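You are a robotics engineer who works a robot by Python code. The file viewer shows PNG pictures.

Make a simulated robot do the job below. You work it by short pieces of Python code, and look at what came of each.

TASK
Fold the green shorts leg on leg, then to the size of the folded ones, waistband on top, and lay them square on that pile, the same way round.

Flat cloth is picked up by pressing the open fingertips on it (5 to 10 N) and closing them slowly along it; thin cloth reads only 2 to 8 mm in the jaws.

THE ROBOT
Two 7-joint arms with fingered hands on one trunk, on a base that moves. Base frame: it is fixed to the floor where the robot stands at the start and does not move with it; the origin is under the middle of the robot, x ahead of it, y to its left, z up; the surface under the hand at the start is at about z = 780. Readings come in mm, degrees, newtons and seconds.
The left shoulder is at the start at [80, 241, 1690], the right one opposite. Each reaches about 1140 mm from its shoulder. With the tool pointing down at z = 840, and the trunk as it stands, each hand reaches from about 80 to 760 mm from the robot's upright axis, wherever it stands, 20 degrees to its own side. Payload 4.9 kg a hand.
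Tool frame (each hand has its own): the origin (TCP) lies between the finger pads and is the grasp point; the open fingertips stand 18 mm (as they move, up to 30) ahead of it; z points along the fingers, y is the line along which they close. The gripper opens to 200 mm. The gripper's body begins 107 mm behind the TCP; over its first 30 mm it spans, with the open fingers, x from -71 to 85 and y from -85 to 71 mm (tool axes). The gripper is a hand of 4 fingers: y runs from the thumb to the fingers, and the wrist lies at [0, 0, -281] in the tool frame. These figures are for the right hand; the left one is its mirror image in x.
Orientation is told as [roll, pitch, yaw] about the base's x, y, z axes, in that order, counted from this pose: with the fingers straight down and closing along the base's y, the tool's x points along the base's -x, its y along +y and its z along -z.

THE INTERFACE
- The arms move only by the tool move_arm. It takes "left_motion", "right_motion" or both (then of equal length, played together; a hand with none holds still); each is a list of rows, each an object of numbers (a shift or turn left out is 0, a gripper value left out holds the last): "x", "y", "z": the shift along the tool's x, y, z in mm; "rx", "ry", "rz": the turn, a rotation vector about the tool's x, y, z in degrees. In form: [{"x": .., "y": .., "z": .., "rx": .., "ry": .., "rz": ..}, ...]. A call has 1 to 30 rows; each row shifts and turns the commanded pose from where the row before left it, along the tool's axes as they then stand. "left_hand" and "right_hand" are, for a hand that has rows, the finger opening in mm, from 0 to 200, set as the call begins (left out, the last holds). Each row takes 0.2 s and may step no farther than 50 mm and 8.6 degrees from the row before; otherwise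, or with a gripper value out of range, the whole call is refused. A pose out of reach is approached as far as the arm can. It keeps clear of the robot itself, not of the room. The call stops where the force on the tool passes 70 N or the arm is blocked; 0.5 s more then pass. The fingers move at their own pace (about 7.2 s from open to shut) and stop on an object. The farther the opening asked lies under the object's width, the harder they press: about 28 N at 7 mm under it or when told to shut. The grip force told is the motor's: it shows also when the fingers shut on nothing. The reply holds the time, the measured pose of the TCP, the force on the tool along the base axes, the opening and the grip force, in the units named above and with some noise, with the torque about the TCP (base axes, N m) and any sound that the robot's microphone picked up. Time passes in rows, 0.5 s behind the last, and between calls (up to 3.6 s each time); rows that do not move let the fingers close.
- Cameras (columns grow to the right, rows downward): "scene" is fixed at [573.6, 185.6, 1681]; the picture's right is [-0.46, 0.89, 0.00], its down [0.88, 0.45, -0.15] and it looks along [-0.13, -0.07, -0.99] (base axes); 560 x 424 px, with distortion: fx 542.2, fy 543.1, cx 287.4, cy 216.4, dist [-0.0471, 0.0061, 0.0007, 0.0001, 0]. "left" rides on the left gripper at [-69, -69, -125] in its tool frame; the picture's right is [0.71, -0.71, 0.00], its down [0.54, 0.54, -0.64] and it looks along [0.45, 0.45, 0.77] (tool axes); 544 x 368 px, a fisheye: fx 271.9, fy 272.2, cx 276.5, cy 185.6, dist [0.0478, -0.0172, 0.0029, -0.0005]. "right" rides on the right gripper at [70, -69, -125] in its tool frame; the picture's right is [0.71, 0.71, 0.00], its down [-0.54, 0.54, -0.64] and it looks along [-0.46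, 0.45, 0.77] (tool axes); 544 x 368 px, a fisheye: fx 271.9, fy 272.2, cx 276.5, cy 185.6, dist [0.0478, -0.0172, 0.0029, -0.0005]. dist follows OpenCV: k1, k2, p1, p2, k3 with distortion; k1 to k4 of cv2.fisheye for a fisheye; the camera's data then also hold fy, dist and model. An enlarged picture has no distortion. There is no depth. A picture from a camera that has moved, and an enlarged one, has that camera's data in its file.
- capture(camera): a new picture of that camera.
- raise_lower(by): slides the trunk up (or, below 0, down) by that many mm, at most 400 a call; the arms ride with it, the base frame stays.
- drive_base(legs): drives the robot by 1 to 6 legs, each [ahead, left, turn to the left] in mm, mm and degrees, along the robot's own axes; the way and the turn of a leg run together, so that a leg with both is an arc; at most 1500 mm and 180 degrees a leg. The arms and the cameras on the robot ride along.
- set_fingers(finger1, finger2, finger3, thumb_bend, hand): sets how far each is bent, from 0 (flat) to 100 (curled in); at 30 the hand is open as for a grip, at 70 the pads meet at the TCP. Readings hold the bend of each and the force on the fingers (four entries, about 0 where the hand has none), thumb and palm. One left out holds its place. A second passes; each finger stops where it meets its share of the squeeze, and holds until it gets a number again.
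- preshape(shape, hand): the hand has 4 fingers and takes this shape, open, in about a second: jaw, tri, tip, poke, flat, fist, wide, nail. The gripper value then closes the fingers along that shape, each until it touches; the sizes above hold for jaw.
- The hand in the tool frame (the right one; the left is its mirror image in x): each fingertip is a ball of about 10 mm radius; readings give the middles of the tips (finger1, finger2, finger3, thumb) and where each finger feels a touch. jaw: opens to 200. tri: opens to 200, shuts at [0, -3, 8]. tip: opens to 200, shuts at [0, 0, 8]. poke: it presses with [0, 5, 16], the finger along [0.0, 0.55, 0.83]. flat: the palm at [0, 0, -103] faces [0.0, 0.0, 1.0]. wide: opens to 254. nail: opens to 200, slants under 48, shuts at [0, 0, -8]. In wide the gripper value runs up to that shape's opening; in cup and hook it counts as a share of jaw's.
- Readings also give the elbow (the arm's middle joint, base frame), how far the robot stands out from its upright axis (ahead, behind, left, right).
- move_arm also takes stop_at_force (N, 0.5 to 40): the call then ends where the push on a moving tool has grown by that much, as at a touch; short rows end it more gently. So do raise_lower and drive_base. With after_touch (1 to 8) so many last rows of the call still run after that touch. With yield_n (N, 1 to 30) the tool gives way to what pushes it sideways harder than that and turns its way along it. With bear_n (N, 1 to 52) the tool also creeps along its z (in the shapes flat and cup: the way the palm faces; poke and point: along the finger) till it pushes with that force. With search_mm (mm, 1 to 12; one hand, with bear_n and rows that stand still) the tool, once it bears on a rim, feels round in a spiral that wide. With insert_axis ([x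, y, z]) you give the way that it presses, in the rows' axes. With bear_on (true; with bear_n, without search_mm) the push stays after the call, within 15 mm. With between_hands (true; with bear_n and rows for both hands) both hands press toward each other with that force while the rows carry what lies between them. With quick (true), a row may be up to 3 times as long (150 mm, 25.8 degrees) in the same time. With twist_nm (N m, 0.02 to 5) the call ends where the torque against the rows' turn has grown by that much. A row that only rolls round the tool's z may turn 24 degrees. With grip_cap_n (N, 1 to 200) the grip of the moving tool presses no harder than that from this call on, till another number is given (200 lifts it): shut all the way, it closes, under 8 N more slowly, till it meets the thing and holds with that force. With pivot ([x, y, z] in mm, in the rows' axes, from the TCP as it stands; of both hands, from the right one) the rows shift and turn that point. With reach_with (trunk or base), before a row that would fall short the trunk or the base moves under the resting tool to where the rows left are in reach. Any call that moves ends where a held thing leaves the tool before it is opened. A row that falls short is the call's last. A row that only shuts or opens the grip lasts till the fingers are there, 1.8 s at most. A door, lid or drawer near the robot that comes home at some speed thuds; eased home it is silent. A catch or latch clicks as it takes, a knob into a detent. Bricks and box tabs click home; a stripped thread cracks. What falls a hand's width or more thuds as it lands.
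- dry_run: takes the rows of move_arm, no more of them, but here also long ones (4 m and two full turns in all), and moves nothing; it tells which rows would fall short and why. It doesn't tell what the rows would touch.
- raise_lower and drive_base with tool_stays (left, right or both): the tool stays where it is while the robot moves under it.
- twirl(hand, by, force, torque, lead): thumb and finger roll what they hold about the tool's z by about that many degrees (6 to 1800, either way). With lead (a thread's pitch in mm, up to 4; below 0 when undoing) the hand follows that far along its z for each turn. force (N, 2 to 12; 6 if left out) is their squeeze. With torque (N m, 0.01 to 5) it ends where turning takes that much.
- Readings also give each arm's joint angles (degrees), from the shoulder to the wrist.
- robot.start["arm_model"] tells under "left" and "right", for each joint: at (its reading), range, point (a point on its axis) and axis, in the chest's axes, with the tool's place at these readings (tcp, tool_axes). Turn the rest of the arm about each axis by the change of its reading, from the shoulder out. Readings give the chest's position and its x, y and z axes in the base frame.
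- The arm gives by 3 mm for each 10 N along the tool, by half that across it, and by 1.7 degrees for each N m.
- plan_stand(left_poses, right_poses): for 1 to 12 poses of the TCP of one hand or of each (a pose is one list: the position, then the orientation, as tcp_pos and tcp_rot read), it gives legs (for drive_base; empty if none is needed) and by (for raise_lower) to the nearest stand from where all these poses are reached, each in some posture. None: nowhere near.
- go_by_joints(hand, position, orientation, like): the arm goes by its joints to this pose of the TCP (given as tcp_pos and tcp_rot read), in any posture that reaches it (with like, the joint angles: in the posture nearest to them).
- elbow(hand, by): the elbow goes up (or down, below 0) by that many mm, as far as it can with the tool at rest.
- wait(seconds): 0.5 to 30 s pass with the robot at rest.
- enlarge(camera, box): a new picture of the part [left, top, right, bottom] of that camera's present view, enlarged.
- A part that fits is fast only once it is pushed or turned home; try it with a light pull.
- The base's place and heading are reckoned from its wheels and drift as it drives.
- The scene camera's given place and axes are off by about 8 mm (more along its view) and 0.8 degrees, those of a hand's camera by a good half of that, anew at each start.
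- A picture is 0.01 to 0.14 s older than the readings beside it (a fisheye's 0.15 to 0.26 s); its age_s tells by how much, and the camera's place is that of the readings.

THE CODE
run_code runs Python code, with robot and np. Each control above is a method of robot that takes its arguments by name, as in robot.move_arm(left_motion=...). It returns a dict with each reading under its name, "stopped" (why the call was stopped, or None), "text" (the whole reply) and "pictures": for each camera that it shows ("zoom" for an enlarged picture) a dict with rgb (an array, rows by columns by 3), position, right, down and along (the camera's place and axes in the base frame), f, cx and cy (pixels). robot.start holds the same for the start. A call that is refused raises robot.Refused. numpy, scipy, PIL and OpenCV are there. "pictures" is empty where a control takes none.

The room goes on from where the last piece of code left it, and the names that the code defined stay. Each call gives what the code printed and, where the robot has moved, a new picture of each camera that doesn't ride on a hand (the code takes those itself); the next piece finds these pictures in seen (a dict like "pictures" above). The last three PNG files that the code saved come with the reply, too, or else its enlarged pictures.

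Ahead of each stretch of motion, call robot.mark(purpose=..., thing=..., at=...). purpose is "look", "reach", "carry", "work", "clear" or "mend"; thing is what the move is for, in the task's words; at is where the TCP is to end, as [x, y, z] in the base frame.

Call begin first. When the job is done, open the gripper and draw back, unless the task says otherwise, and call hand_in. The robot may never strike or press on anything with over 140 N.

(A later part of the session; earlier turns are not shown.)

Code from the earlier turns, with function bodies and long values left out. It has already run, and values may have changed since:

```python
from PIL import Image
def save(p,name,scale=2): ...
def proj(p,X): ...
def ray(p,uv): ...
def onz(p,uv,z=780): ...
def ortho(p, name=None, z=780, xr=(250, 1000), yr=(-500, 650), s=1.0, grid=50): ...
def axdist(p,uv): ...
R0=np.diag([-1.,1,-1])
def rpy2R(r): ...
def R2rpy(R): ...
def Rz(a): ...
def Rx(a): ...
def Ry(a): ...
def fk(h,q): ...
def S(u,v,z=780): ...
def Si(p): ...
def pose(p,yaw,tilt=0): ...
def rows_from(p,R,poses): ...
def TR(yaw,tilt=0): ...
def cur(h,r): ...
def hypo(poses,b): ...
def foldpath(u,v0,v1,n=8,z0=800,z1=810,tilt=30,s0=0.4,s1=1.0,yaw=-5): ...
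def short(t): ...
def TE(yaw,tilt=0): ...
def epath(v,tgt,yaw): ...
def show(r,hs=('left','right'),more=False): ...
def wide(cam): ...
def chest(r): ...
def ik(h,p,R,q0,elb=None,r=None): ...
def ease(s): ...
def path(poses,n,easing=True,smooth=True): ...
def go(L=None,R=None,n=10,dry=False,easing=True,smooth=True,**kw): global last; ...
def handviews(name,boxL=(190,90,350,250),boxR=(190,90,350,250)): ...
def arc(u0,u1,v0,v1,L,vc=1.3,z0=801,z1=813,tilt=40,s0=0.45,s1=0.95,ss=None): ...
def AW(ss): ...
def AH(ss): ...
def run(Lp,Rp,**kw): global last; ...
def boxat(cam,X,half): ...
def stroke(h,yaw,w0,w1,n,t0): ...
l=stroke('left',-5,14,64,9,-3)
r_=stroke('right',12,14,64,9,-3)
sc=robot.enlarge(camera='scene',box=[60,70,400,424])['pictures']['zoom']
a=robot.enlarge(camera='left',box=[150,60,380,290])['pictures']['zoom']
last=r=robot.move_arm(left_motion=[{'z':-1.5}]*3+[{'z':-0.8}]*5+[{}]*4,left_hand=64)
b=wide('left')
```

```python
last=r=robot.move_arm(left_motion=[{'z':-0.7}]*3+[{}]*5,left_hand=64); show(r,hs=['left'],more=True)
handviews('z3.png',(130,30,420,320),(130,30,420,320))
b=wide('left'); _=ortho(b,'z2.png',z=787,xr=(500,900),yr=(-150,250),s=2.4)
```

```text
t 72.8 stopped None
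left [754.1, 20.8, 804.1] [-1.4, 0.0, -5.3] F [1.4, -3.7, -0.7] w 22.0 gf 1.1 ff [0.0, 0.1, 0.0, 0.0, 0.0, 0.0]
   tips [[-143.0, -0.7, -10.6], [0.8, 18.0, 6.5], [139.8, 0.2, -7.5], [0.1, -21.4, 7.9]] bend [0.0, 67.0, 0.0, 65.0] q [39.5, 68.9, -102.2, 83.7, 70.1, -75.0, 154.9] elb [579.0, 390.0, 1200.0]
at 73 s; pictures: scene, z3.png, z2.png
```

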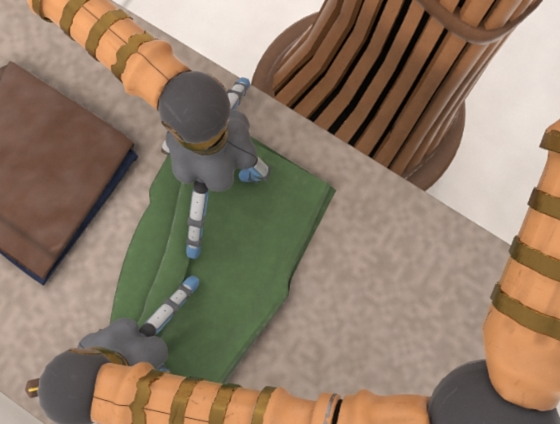

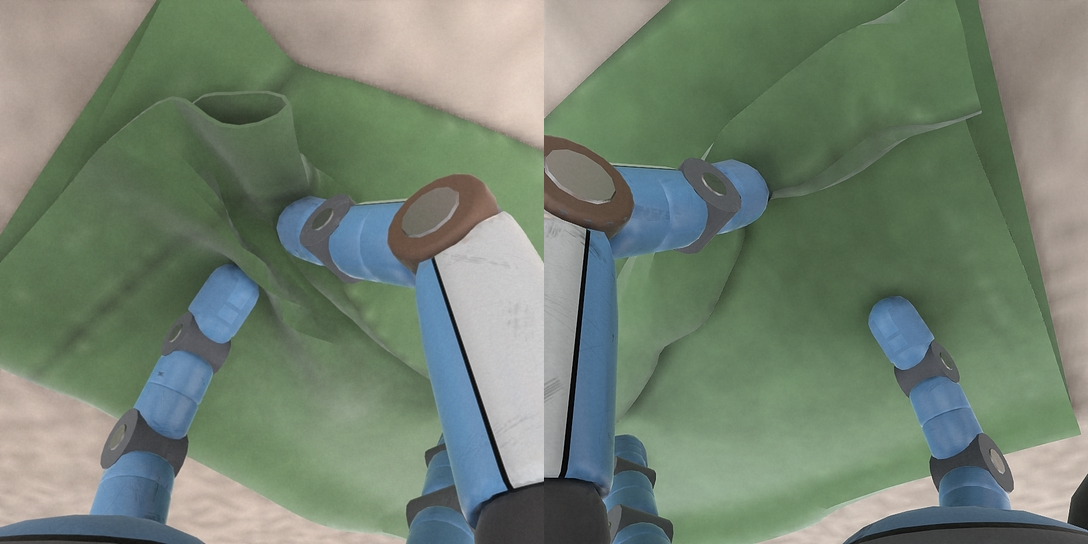

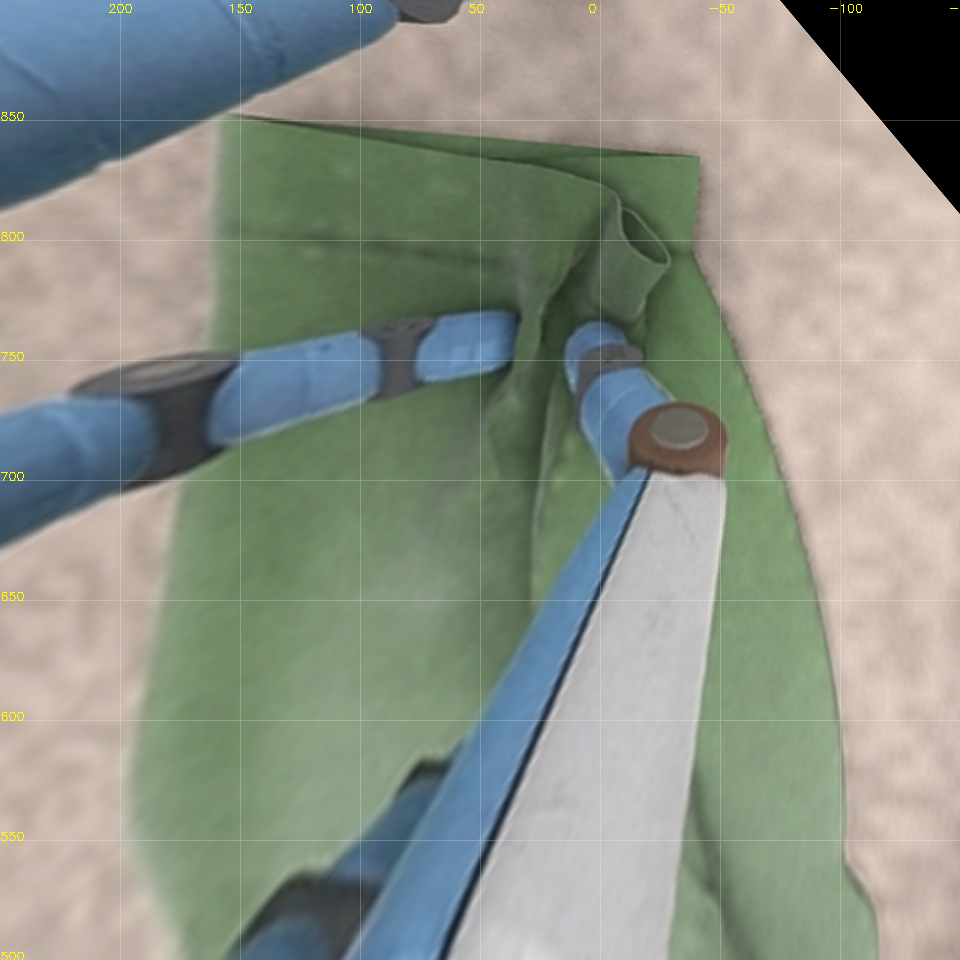

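```python
last=r=robot.move_arm(left_motion=[{}]*8,left_hand=70); show(r,hs=['left'],more=True)
handviews('z3.png',(130,30,420,320),(130,30,420,320))
b=wide('left'); _=ortho(b,'z2.png',z=787,xr=(500,900),yr=(-150,250),s=2.4)
```

```text
t 75.6 stopped None
left [754.1, 20.8, 804.2] [-1.3, 0.0, -5.3] F [1.2, -3.9, -0.5] w 71.3 gf 0.0 ff [0.1, 0.1, 0.1, 0.0, 0.0, 0.1]
   tips [[-145.0, -0.1, -12.7], [-0.2, 45.1, 8.2], [146.0, 0.3, -13.9], [-0.1, -43.6, 8.4]] bend [0.0, 56.0, 0.0, 56.0] q [39.5, 68.9, -102.2, 83.7, 70.1, -75.0, 154.9] elb [579.0, 390.0, 1200.0]
at 76 s; pictures: scene, z3.png, z2.png
```

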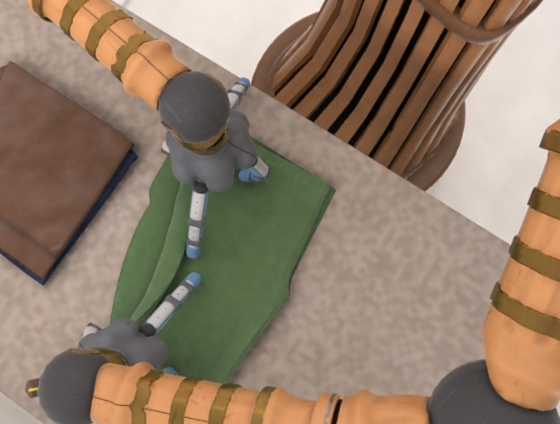

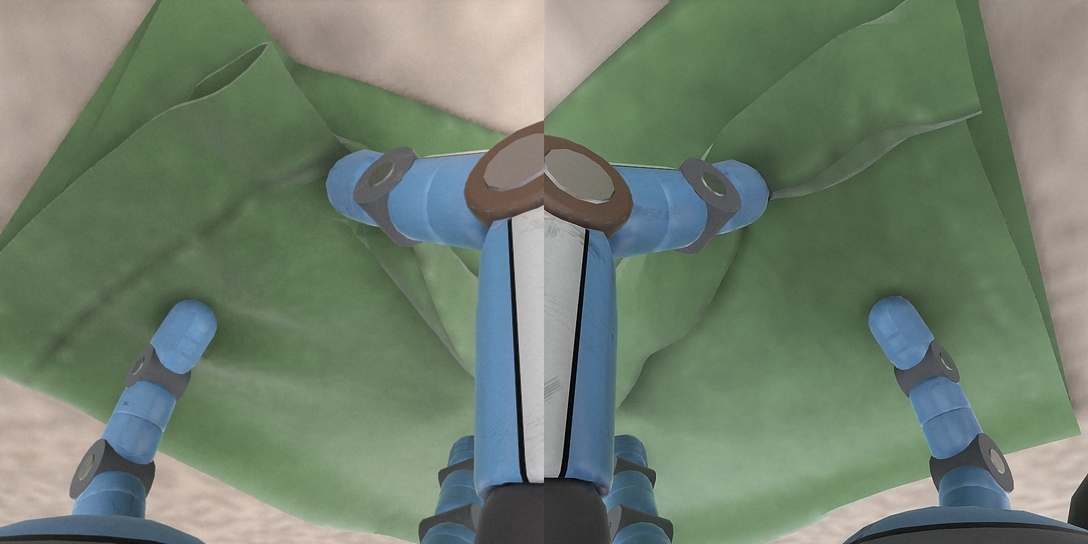

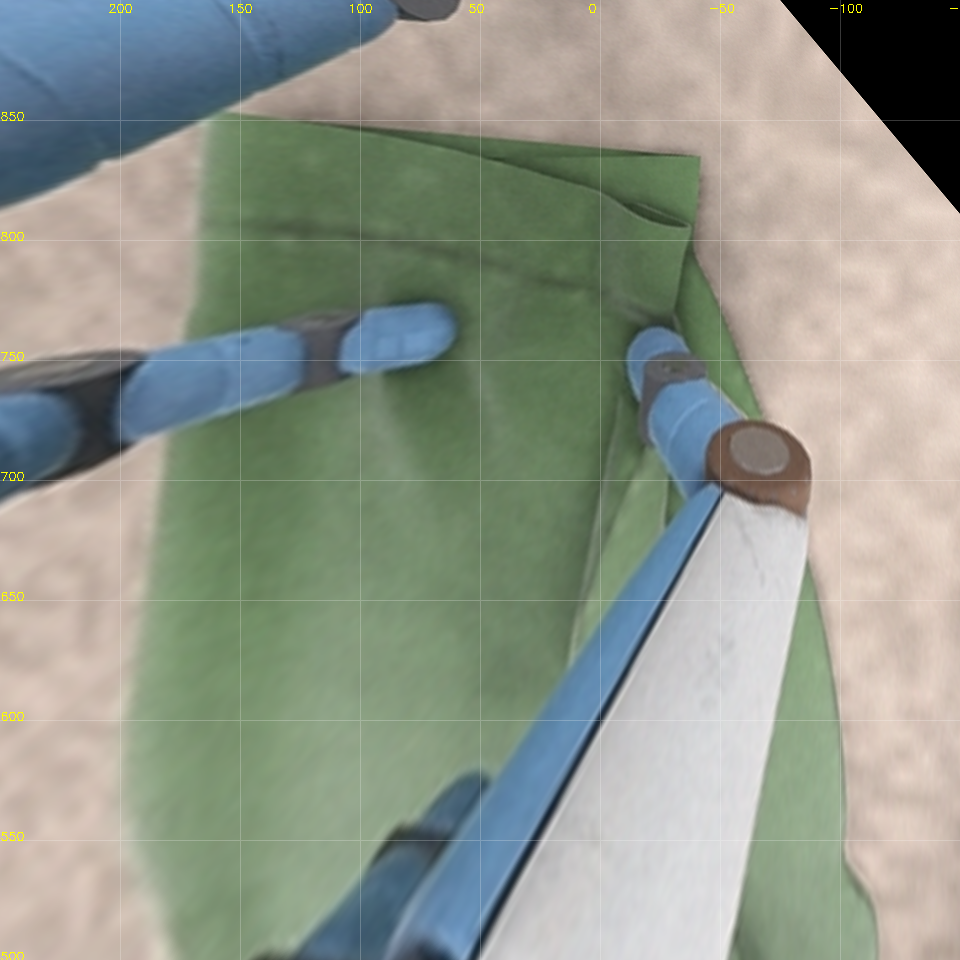

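```python
pl,Rl=cur('left',last); pr,Rr=cur('right',last)
Lp=path([(pl,Rl),([765.5,9,pl[2]-0.2],TR(2.5,-0.8))],5,easing=False); Lp+= [Lp[-1]]*5
pr2=pr+[0,0,1.3]
Rp=path([(pr2,Rr),([421,-44.5,pr2[2]],TR(5.2,-0.7))],9,easing=False); Rp+=[Rp[-1]]
r=run(Lp,Rp,left_hand=95,right_hand=113)
handviews('z3.png',(100,0,450,330),(100,0,450,330))
b=wide('left'); c=wide('right')
Image.fromarray(np.hstack([ortho(b,z=786,xr=(300,900),yr=(-200,250),s=1.4),ortho(c,z=786,xr=(300,900),yr=(-200,250),s=1.4)])).save('z1.png')
sc=robot.enlarge(camera='scene',box=[60,70,400,424])['pictures']['zoom']; _=ortho(sc,'z2.png',z=787,xr=(300,900),yr=(-250,250),s=1.6)
```

```text
t 78.1 stopped None
left [765.6, 8.6, 803.6] [-0.4, 0.0, 2.4] F [0.3, -3.1, 2.6] w 92.8 gf 0.0 ff [0.1, 0.1, 0.0, 0.1, 0.1, 0.1]
right [421.1, -44.5, 803.0] [-0.7, -0.1, 5.0] F [0.0, -0.9, 4.1] w 112.2 gf 0.0 ff [0.1, 0.0, 0.0, 0.0, 0.1, 0.0]
at 78 s; pictures: scene, z3.png, z1.png, z2.png
```

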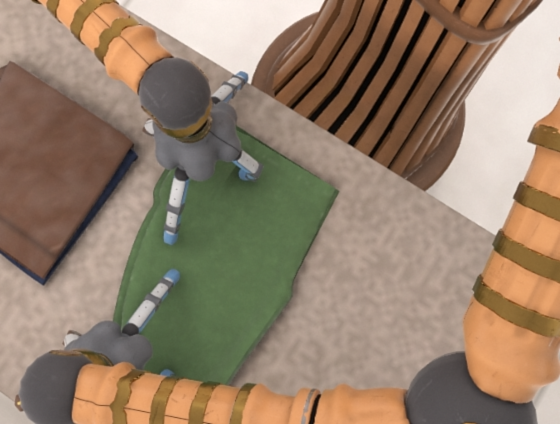

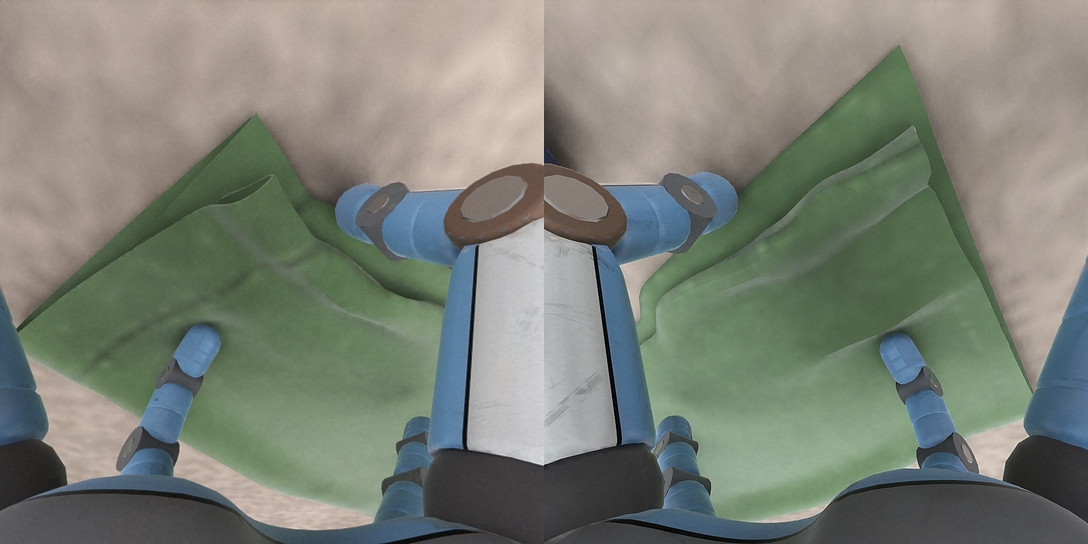

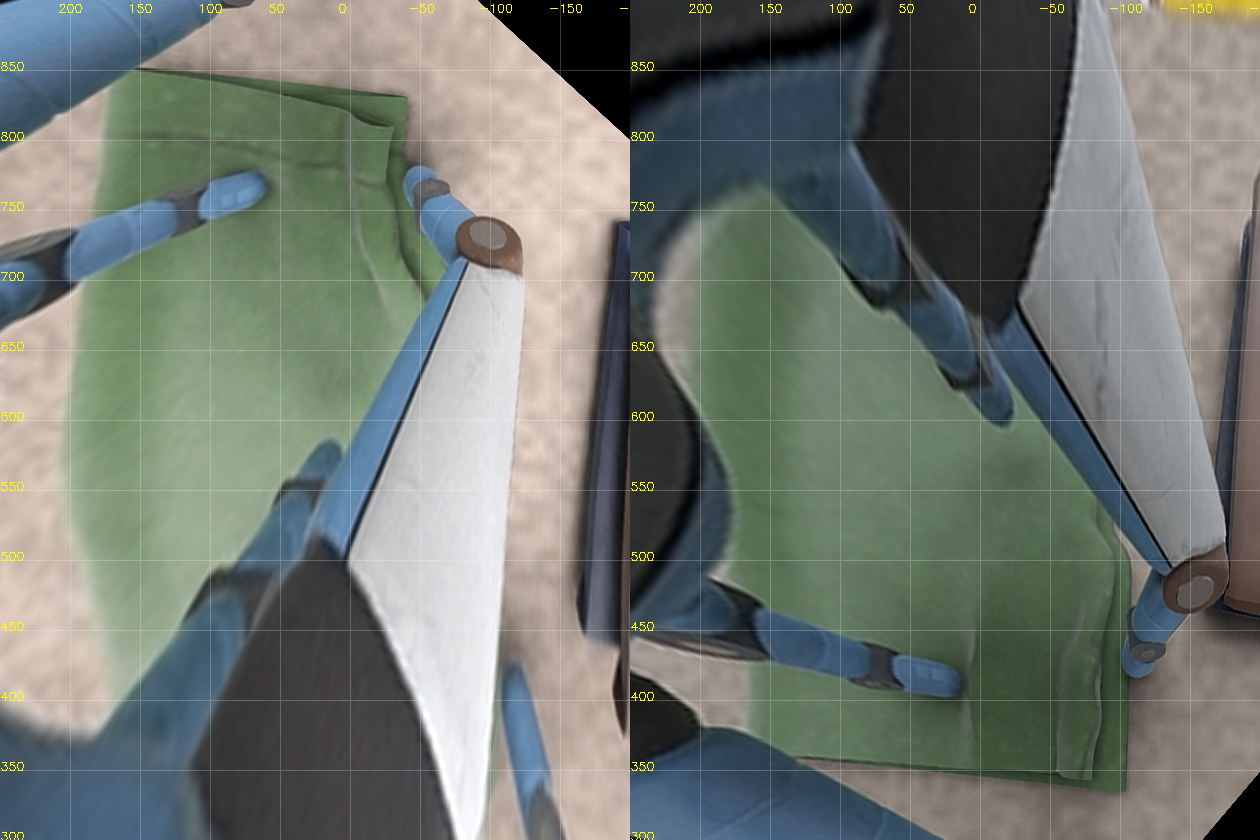

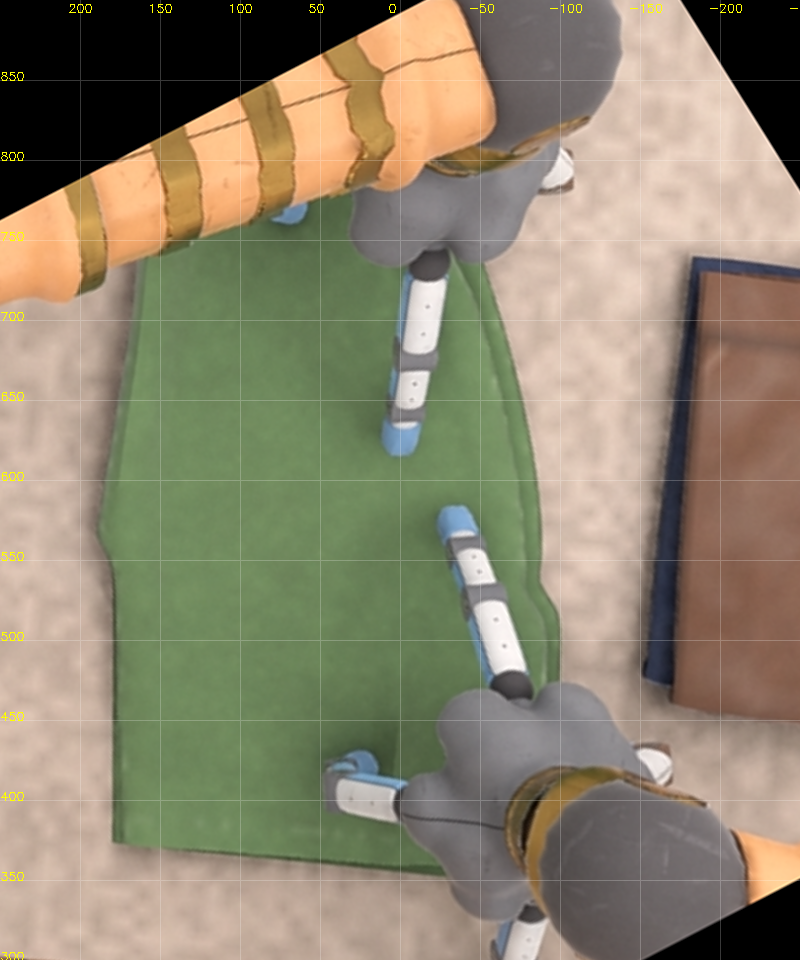

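```python
a=boxat('left',[800,-15,787],70); save(a,'z1.png',2)
b=boxat('right',[385,-70,787],80); save(b,'z2.png',2)
```

```text
at 78 s; pictures: z1.png, z2.png
```

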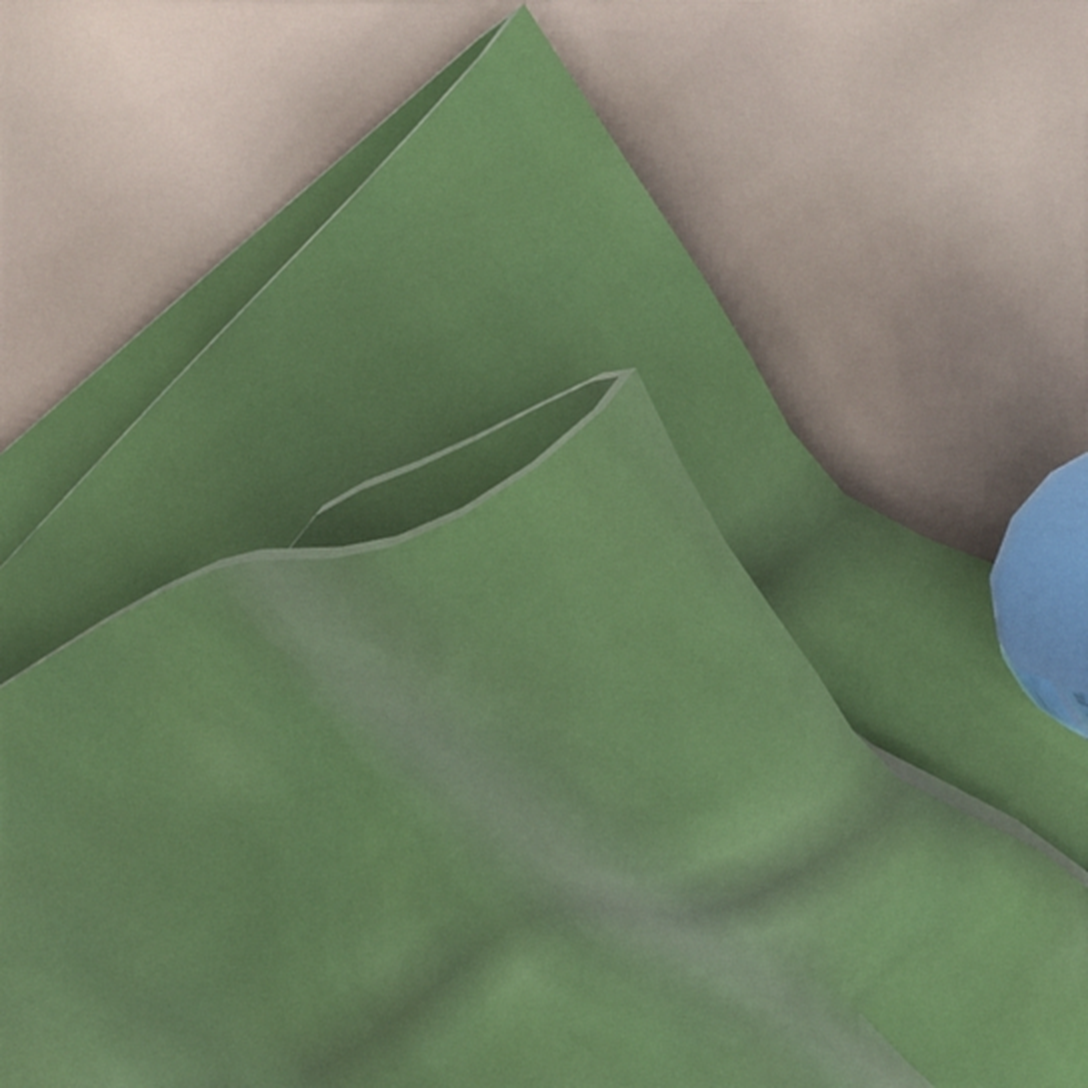

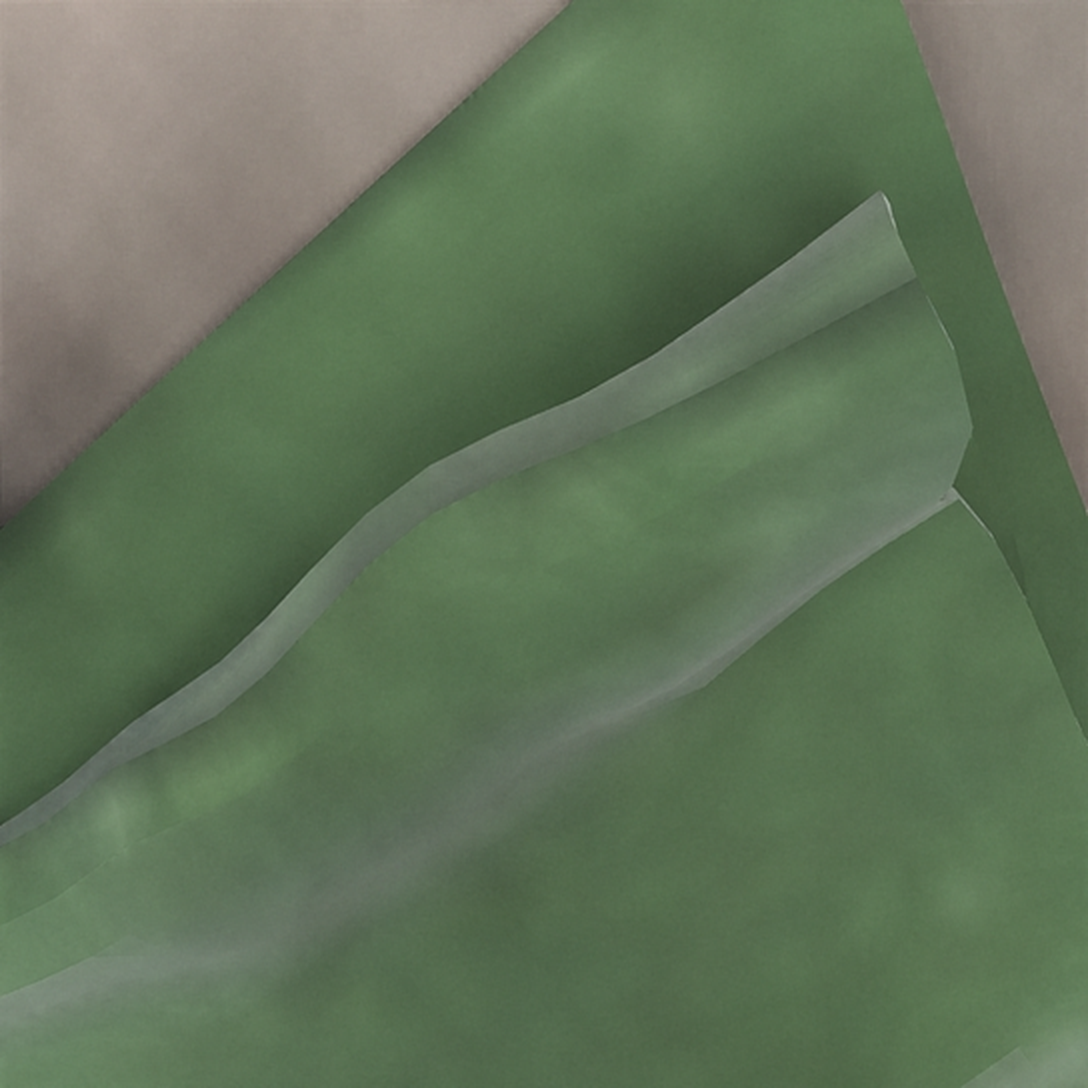

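```python
def handpts(p,R,w=50,b=(146,146)):
    pts=[]
    for d,r_,zt,rk,zk in [((1,0),b[0],-13,110,-55),((-1,0),b[1],-13,110,-55),((0,1),w/2+10,8,80,-45),((0,-1),w/2+10,8,80,-45)]:
        d=np.array([*d,0.]); A=d*r_+[0,0,zt]; K=d*rk+[0,0,zk]; B=d*55+[0,0,-107]
        for s in np.linspace(0,1,8): pts+= [A+(K-A)*s,K+(B-K)*s]
    return p+np.array(pts)@R.T
def gap(Lp,Rp):
    return [int(np.min(np.linalg.norm(handpts(*a)[:,None]-handpts(*b)[None],axis=2))) for a,b in zip(Lp,Rp)]
pl,Rl=cur('left',last); pr,Rr=cur('right',last)
Lp=path([(pl,Rl),(pl+[-2,3,30],TR(0)),([700,130,885],TR(-45)),([573,162,875],TR(-86))],22)
Rp=path([(pr,Rr),(pr+[0,0,30],TR(8)),([470,-85,885],TR(65)),([548,-90,875],TR(100))],22)
print(gap(Lp,Rp))
print(short(robot.dry_run(left_motion=rows_from(pl,Rl,Lp),right_motion=rows_from(pr,Rr,Rp))['text']))
print(np.round([p for p,R in Lp[:6]]),np.round([p for p,R in Rp[:6]]))
# whole later path
def TEy(yaw,tilt): return Rz(-5)@Ry(-tilt)@Rz(yaw+5)@R0
def later(a,t,yaw):
    a=np.array(a,float); t=np.array(t,float)
    return [(a+[0,0,75],TEy(yaw,0)),(a,TEy(yaw,0)),(a+[0,0,150],TEy(yaw,0)),(a+[0,0,300],TEy(yaw,0)),(t+[300,-25,275],TEy(yaw,0)),(t+[180,-14,160],TEy(yaw,20)),(t+[80,-7,70],TEy(yaw,35)),(t,TEy(yaw,45)),(t+[-70,6,10],TEy(yaw,45))]
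LL=[Lp[4],Lp[12]]+later([573,162,803],[460,-190,828],-86); RR=[Rp[4],Rp[12]]+later([548,-85,803],[437,-437,828],100)
print(robot.dry_run(left_motion=rows_from(pl,Rl,LL),right_motion=rows_from(pr,Rr,RR))['text'])
```

```text
[63, 63, 65, 69, 75, 85, 99, 117, 137, 136, 124, 113, 104, 96, 90, 87, 88, 91, 94, 80, 66, 55]
every row is in reach
[[765.   9. 813.]
 [764.  11. 826.]
 [763.  13. 841.]
 [761.  18. 855.]
 [758.  26. 868.]
 [754.  37. 878.]] [[421. -44. 811.]
 [421. -44. 822.]
 [421. -45. 834.]
 [422. -46. 847.]
 [423. -47. 858.]
 [425. -51. 868.]]
right hand would fall short: row 7, 8 (row 7: joint 7 at its end (1 is at the shoulder); short by 72.0 mm and 0.0 degrees; another posture of the arm reaches the last pose; with reach_with the robot looks for a place from which the rows are in reach)
left fingertips at the last pose, as now bent (base frame): [[385.0, -329.0, 864.0], [436.0, -180.0, 871.0], [376.0, -40.0, 831.0], [356.0, -192.0, 793.0]]
right fingertips at the last pose, as now bent (base frame): [[374.0, -574.0, 874.0], [328.0, -445.0, 788.0], [344.0, -288.0, 821.0], [421.0, -419.0, 878.0]]
at 78 s; pictures: scene
```

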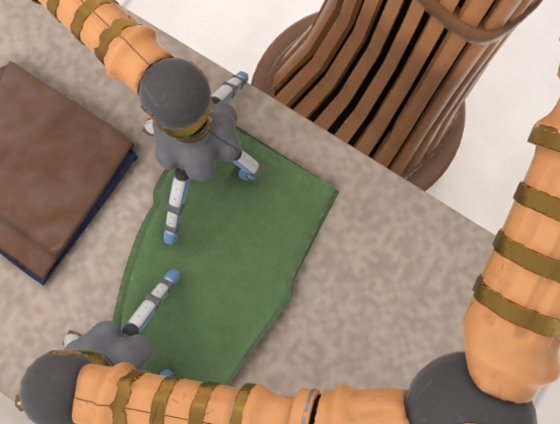

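```python
Rp=path([(pr,Rr),(pr+[0,0,30],TR(3)),([475,-72,885],TR(-40)),([548,-90,875],TR(-80))],22)
print(gap(Lp,Rp))
LL=[Lp[4],Lp[12]]+later([573,162,803],[460,-190,828],-86); RR=[Rp[4],Rp[12]]+later([548,-85,803],[437,-437,828],-80)
t=robot.dry_run(left_motion=rows_from(pl,Rl,LL),right_motion=rows_from(pr,Rr,RR))['text']; print(t)
if 'every row' in t and min(gap(Lp,Rp))>35:
    robot.mark(purpose='reach',thing='green shorts: both ends of the cross-fold line',at=[548,-90,875])
    r=run(Lp,Rp)
    b=wide('left'); c=wide('right')
    Image.fromarray(np.hstack([ortho(b,z=785,xr=(300,900),yr=(-200,250),s=1.4),ortho(c,z=785,xr=(300,900),yr=(-200,250),s=1.4)])).save('z1.png')
    sc=robot.enlarge(camera='scene',box=[60,70,400,424])['pictures']['zoom']; _=ortho(sc,'z2.png',z=787,xr=(300,900),yr=(-250,250),s=1.6)
```

```text
[64, 67, 74, 92, 118, 150, 165, 167, 179, 183, 158, 142, 136, 141, 153, 137, 112, 96, 90, 91, 72, 55]
every row is in reach
left fingertips at the last pose, as now bent (base frame): [[385.0, -329.0, 864.0], [436.0, -180.0, 871.0], [376.0, -40.0, 831.0], [356.0, -192.0, 793.0]]
right fingertips at the last pose, as now bent (base frame): [[344.0, -288.0, 821.0], [420.0, -419.0, 877.0], [374.0, -574.0, 874.0], [327.0, -446.0, 787.0]]
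t 83.0 stopped None
left [572.5, 162.2, 874.3] [0.1, -0.4, -85.8] F [2.5, -3.2, -0.2] w 96.0 gf 0.0 ff [0.0, 0.0, 0.0, 0.1, 0.0, 0.0]
right [547.8, -89.8, 874.1] [-0.4, 0.2, -79.6] F [-0.7, -1.6, 2.1] w 113.1 gf 0.0 ff [0.0, 0.1, 0.0, 0.0, 0.0, 0.1]
at 83 s; pictures: scene, z1.png, z2.png
```

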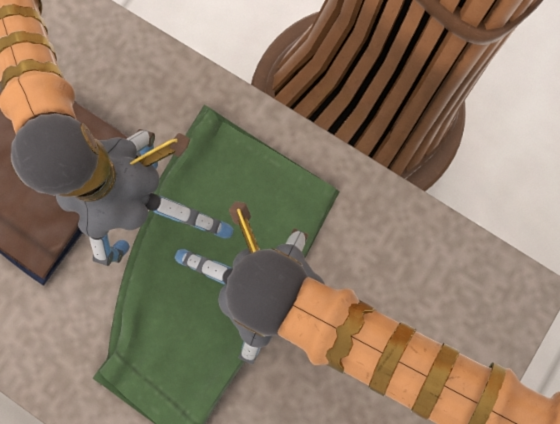

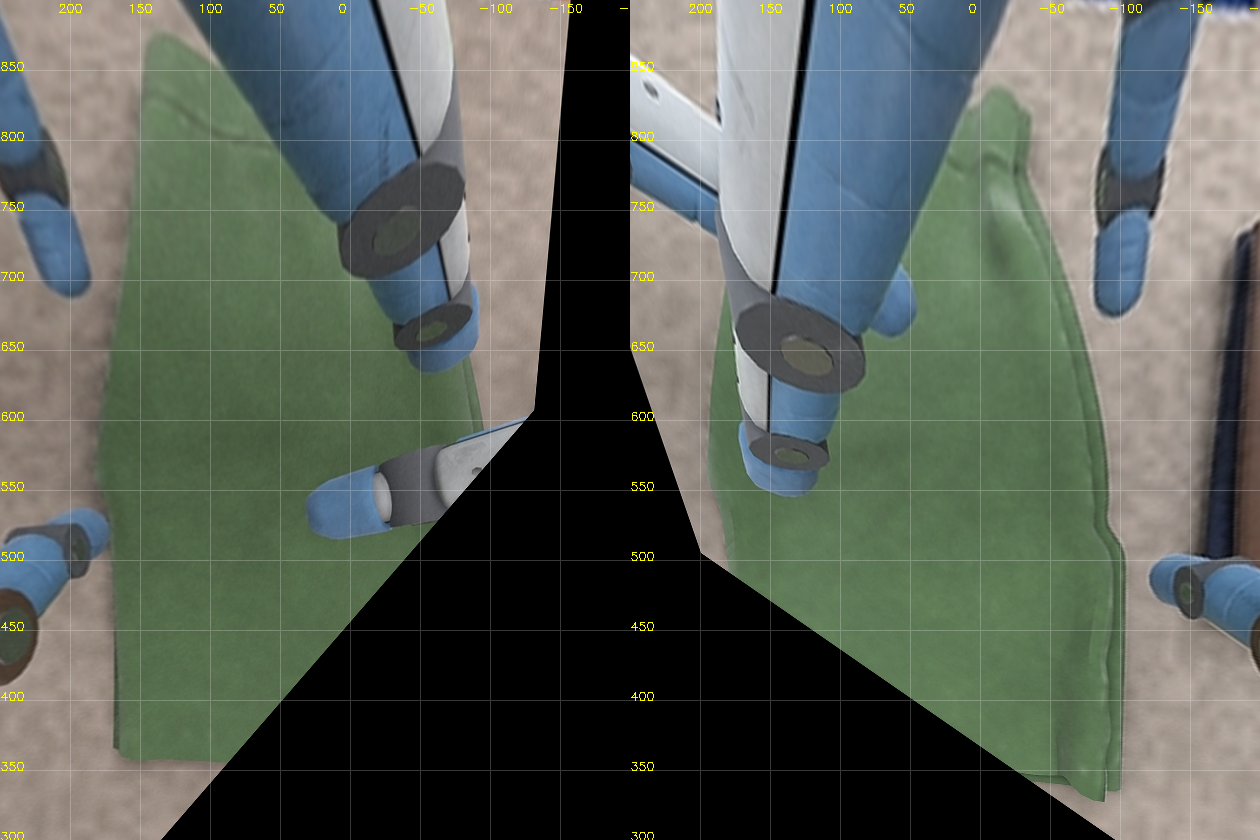

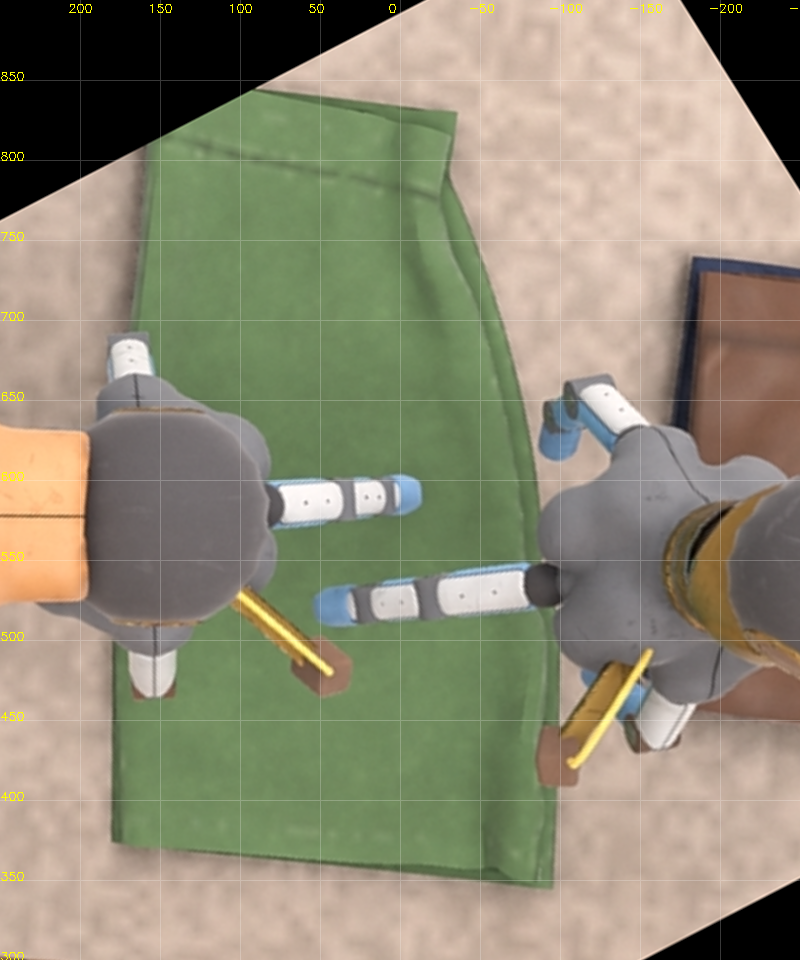

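```python
b=boxat('right',[548,-85,785],75); _=ortho(b,'z1.png',z=784,xr=(470,630),yr=(-160,-20),s=6,grid=10)
a=boxat('left',[570,165,785],85); _=ortho(a,'z2.png',z=786,xr=(480,660),yr=(100,230),s=5,grid=10)
WR2=wide('right'); _=ortho(WR2,'z3.png',z=803,xr=(380,800),yr=(-560,-100),s=2)
```

```text
at 83 s; pictures: z1.png, z2.png, z3.png
```

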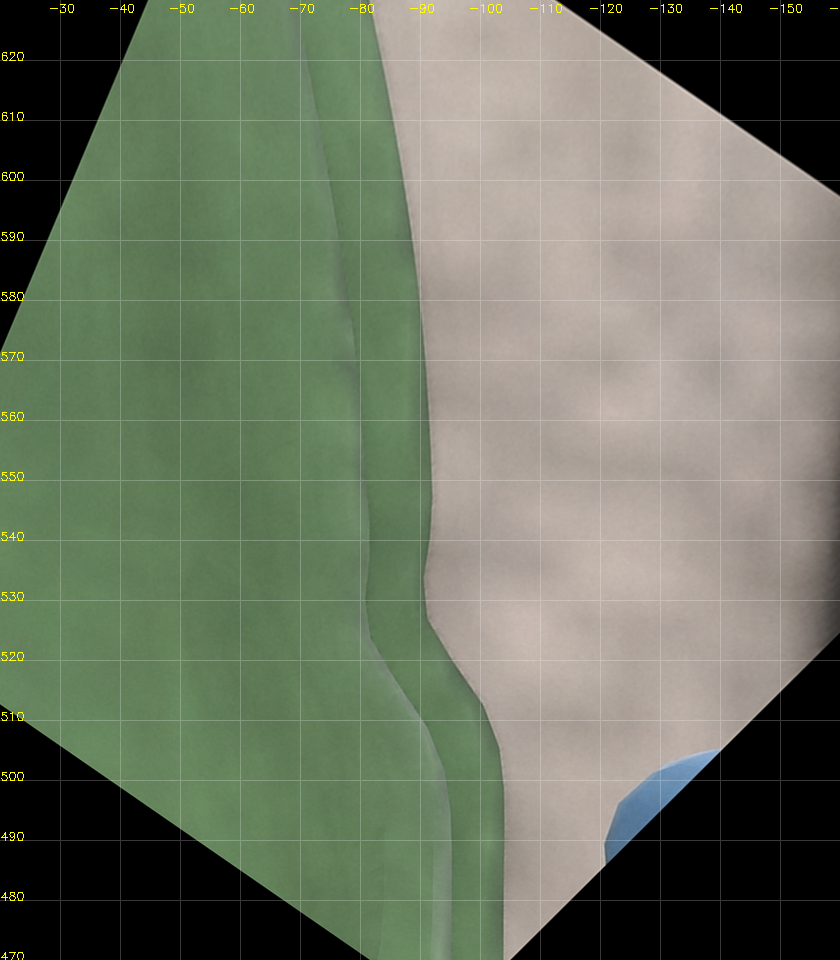

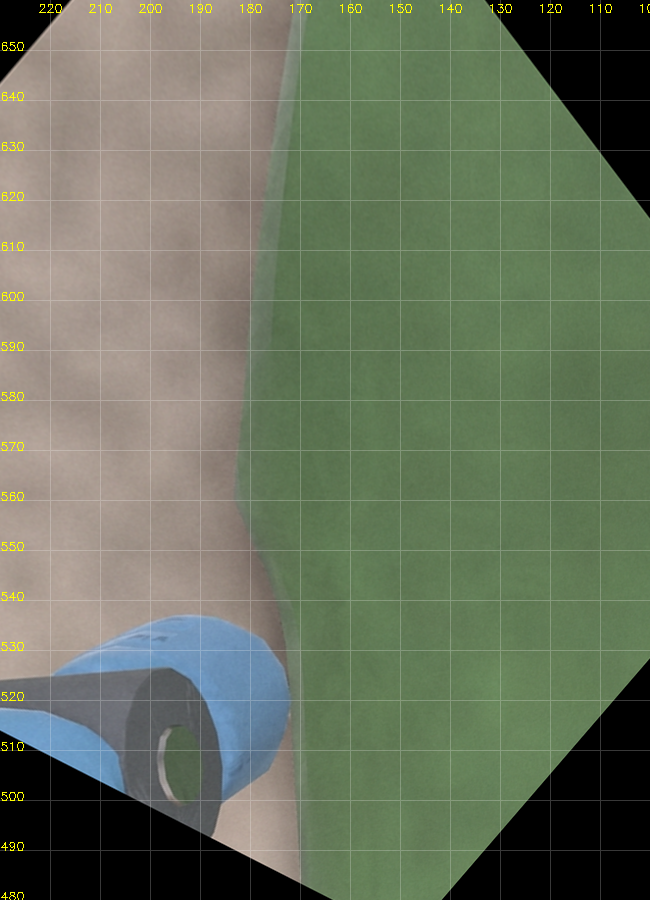

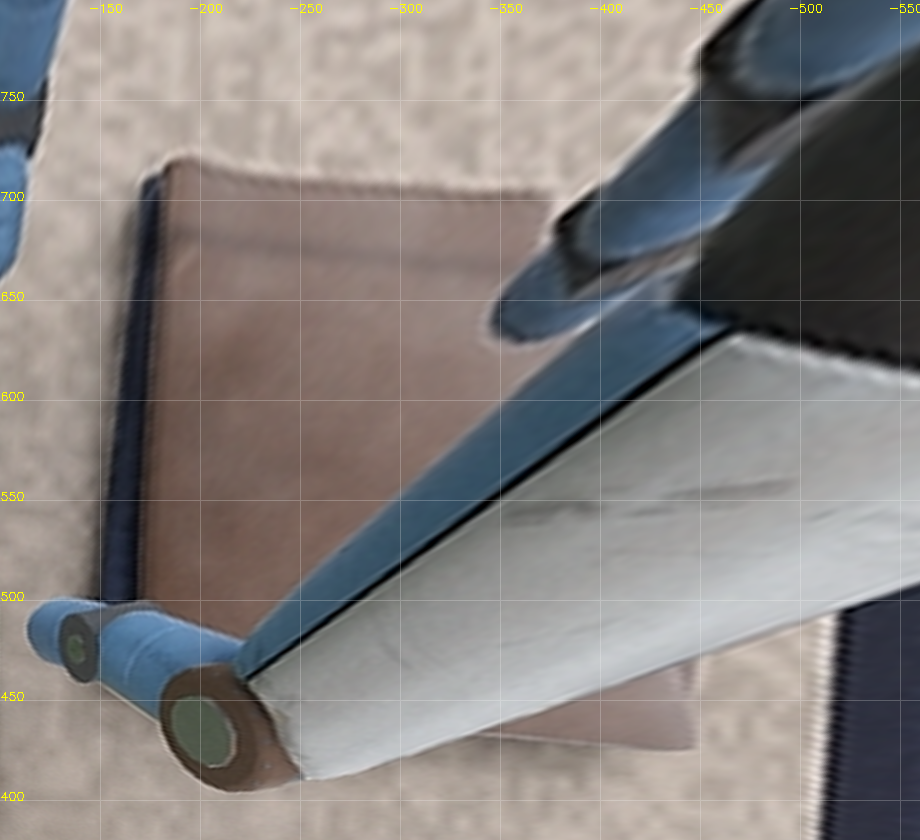

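```python
robot.mark(purpose='reach',thing='green shorts: both ends of the cross-fold line',at=[550,-88,802])
last=r=robot.set_fingers(finger1=0,finger2=60,finger3=55,thumb_bend=60,hand='right'); show(r,hs=['right'],more=True)
Lp=path([cur('left',last),([573,158,816],TR(-86))],8); Rp=path([cur('right',last),([550,-88,812],TR(-82.7))],8)
if abs(r['right_bend'][2]-55)<12:
    r=run(Lp,Rp,left_hand=50); show(r,more=True)
    a,b=handviews('z3.png',(160,60,400,300),(160,60,400,300)); save(b,'z1.png')
    _=ortho(b,'z2.png',z=784,xr=(470,630),yr=(-160,-20),s=6,grid=10)
```

```text
t 84.3 stopped None
right [547.9, -89.9, 874.4] [-0.3, 0.2, -79.6] F [-0.7, -1.6, 2.1] w 129.6 gf 0.0 ff [0.0, 0.1, 0.0, 0.1, 0.0, 0.0]
   tips [[138.7, 0.0, -10.6], [-0.3, 35.1, 7.5], [-95.6, 0.5, 12.3], [-0.4, -35.3, 7.5]] bend [8.0, 60.0, 35.0, 60.0] q [27.4, 53.6, -87.8, 105.1, 55.1, -100.6, 41.9] elb [267.0, -394.0, 1105.0]
at 84 s; pictures: scene
```

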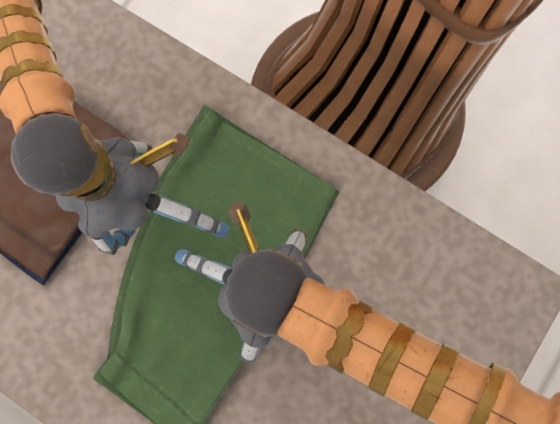

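```python
q=robot.capture(camera='right'); print(q['text'][:300]); save(q['pictures']['right'],'z0.png')
Lp=path([cur('left',last),([573,158,816],TR(-86))],8); Rp=path([cur('right',last),([550,-88,818],TR(-82.7))],8)
r=run(Lp,Rp,left_hand=50); show(r,more=True)
a,b=handviews('z3.png',(160,60,400,300),(160,60,400,300))
_=ortho(b,'z2.png',z=784,xr=(470,630),yr=(-160,-20),s=6,grid=10)
```

```text
taken
t 86.4 stopped None
left [572.2, 158.1, 816.1] [-0.3, 0.1, -86.2] F [0.5, -1.9, 0.0] w 50.5 gf 0.1 ff [0.0, 0.1, 0.0, 0.1, 0.1, 0.1]
right [550.2, -88.3, 818.3] [0.2, -0.4, -82.8] F [-0.9, -3.4, 3.2] w 129.6 gf 0.0 ff [0.1, 0.1, 0.0, 0.1, 0.1, 0.0]
t 86.4 stopped None
left [572.2, 158.1, 816.1] [-0.3, 0.1, -86.2] F [0.5, -1.9, 0.0] w 50.5 gf 0.1 ff [0.0, 0.1, 0.0, 0.1, 0.1, 0.1]
   tips [[-144.3, 0.3, -11.0], [0.5, 34.9, 9.0], [145.7, 0.3, -13.0], [0.7, -34.7, 7.8]] bend [0.0, 60.0, 0.0, 60.0] q [60.0, 77.8, -121.2, 120.5, 62.3, -70.9, 93.8] elb [533.0, 542.0, 1253.0]
right [550.2, -88.3, 818.3] [0.2, -0.4, -82.8] F [-0.9, -3.4, 3.2] w 129.6 gf 0.0 ff [0.1, 0.1, 0.0, 0.1, 0.1, 0.0]
   tips [[138.7, 0.0, -10.6], [-0.3, 35.1, 7.5], [-48.2, 0.0, 7.7], [-0.4, -35.3, 7.5]] bend [9.0, 60.0, 55.0, 60.0] q [27.7, 50.5, -91.1, 101.0, 50.2, -96.1, 43.0] elb [255.0, -383.0, 1084.0]
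at 86 s; pictures: scene, z0.png, z3.png, z2.png
```

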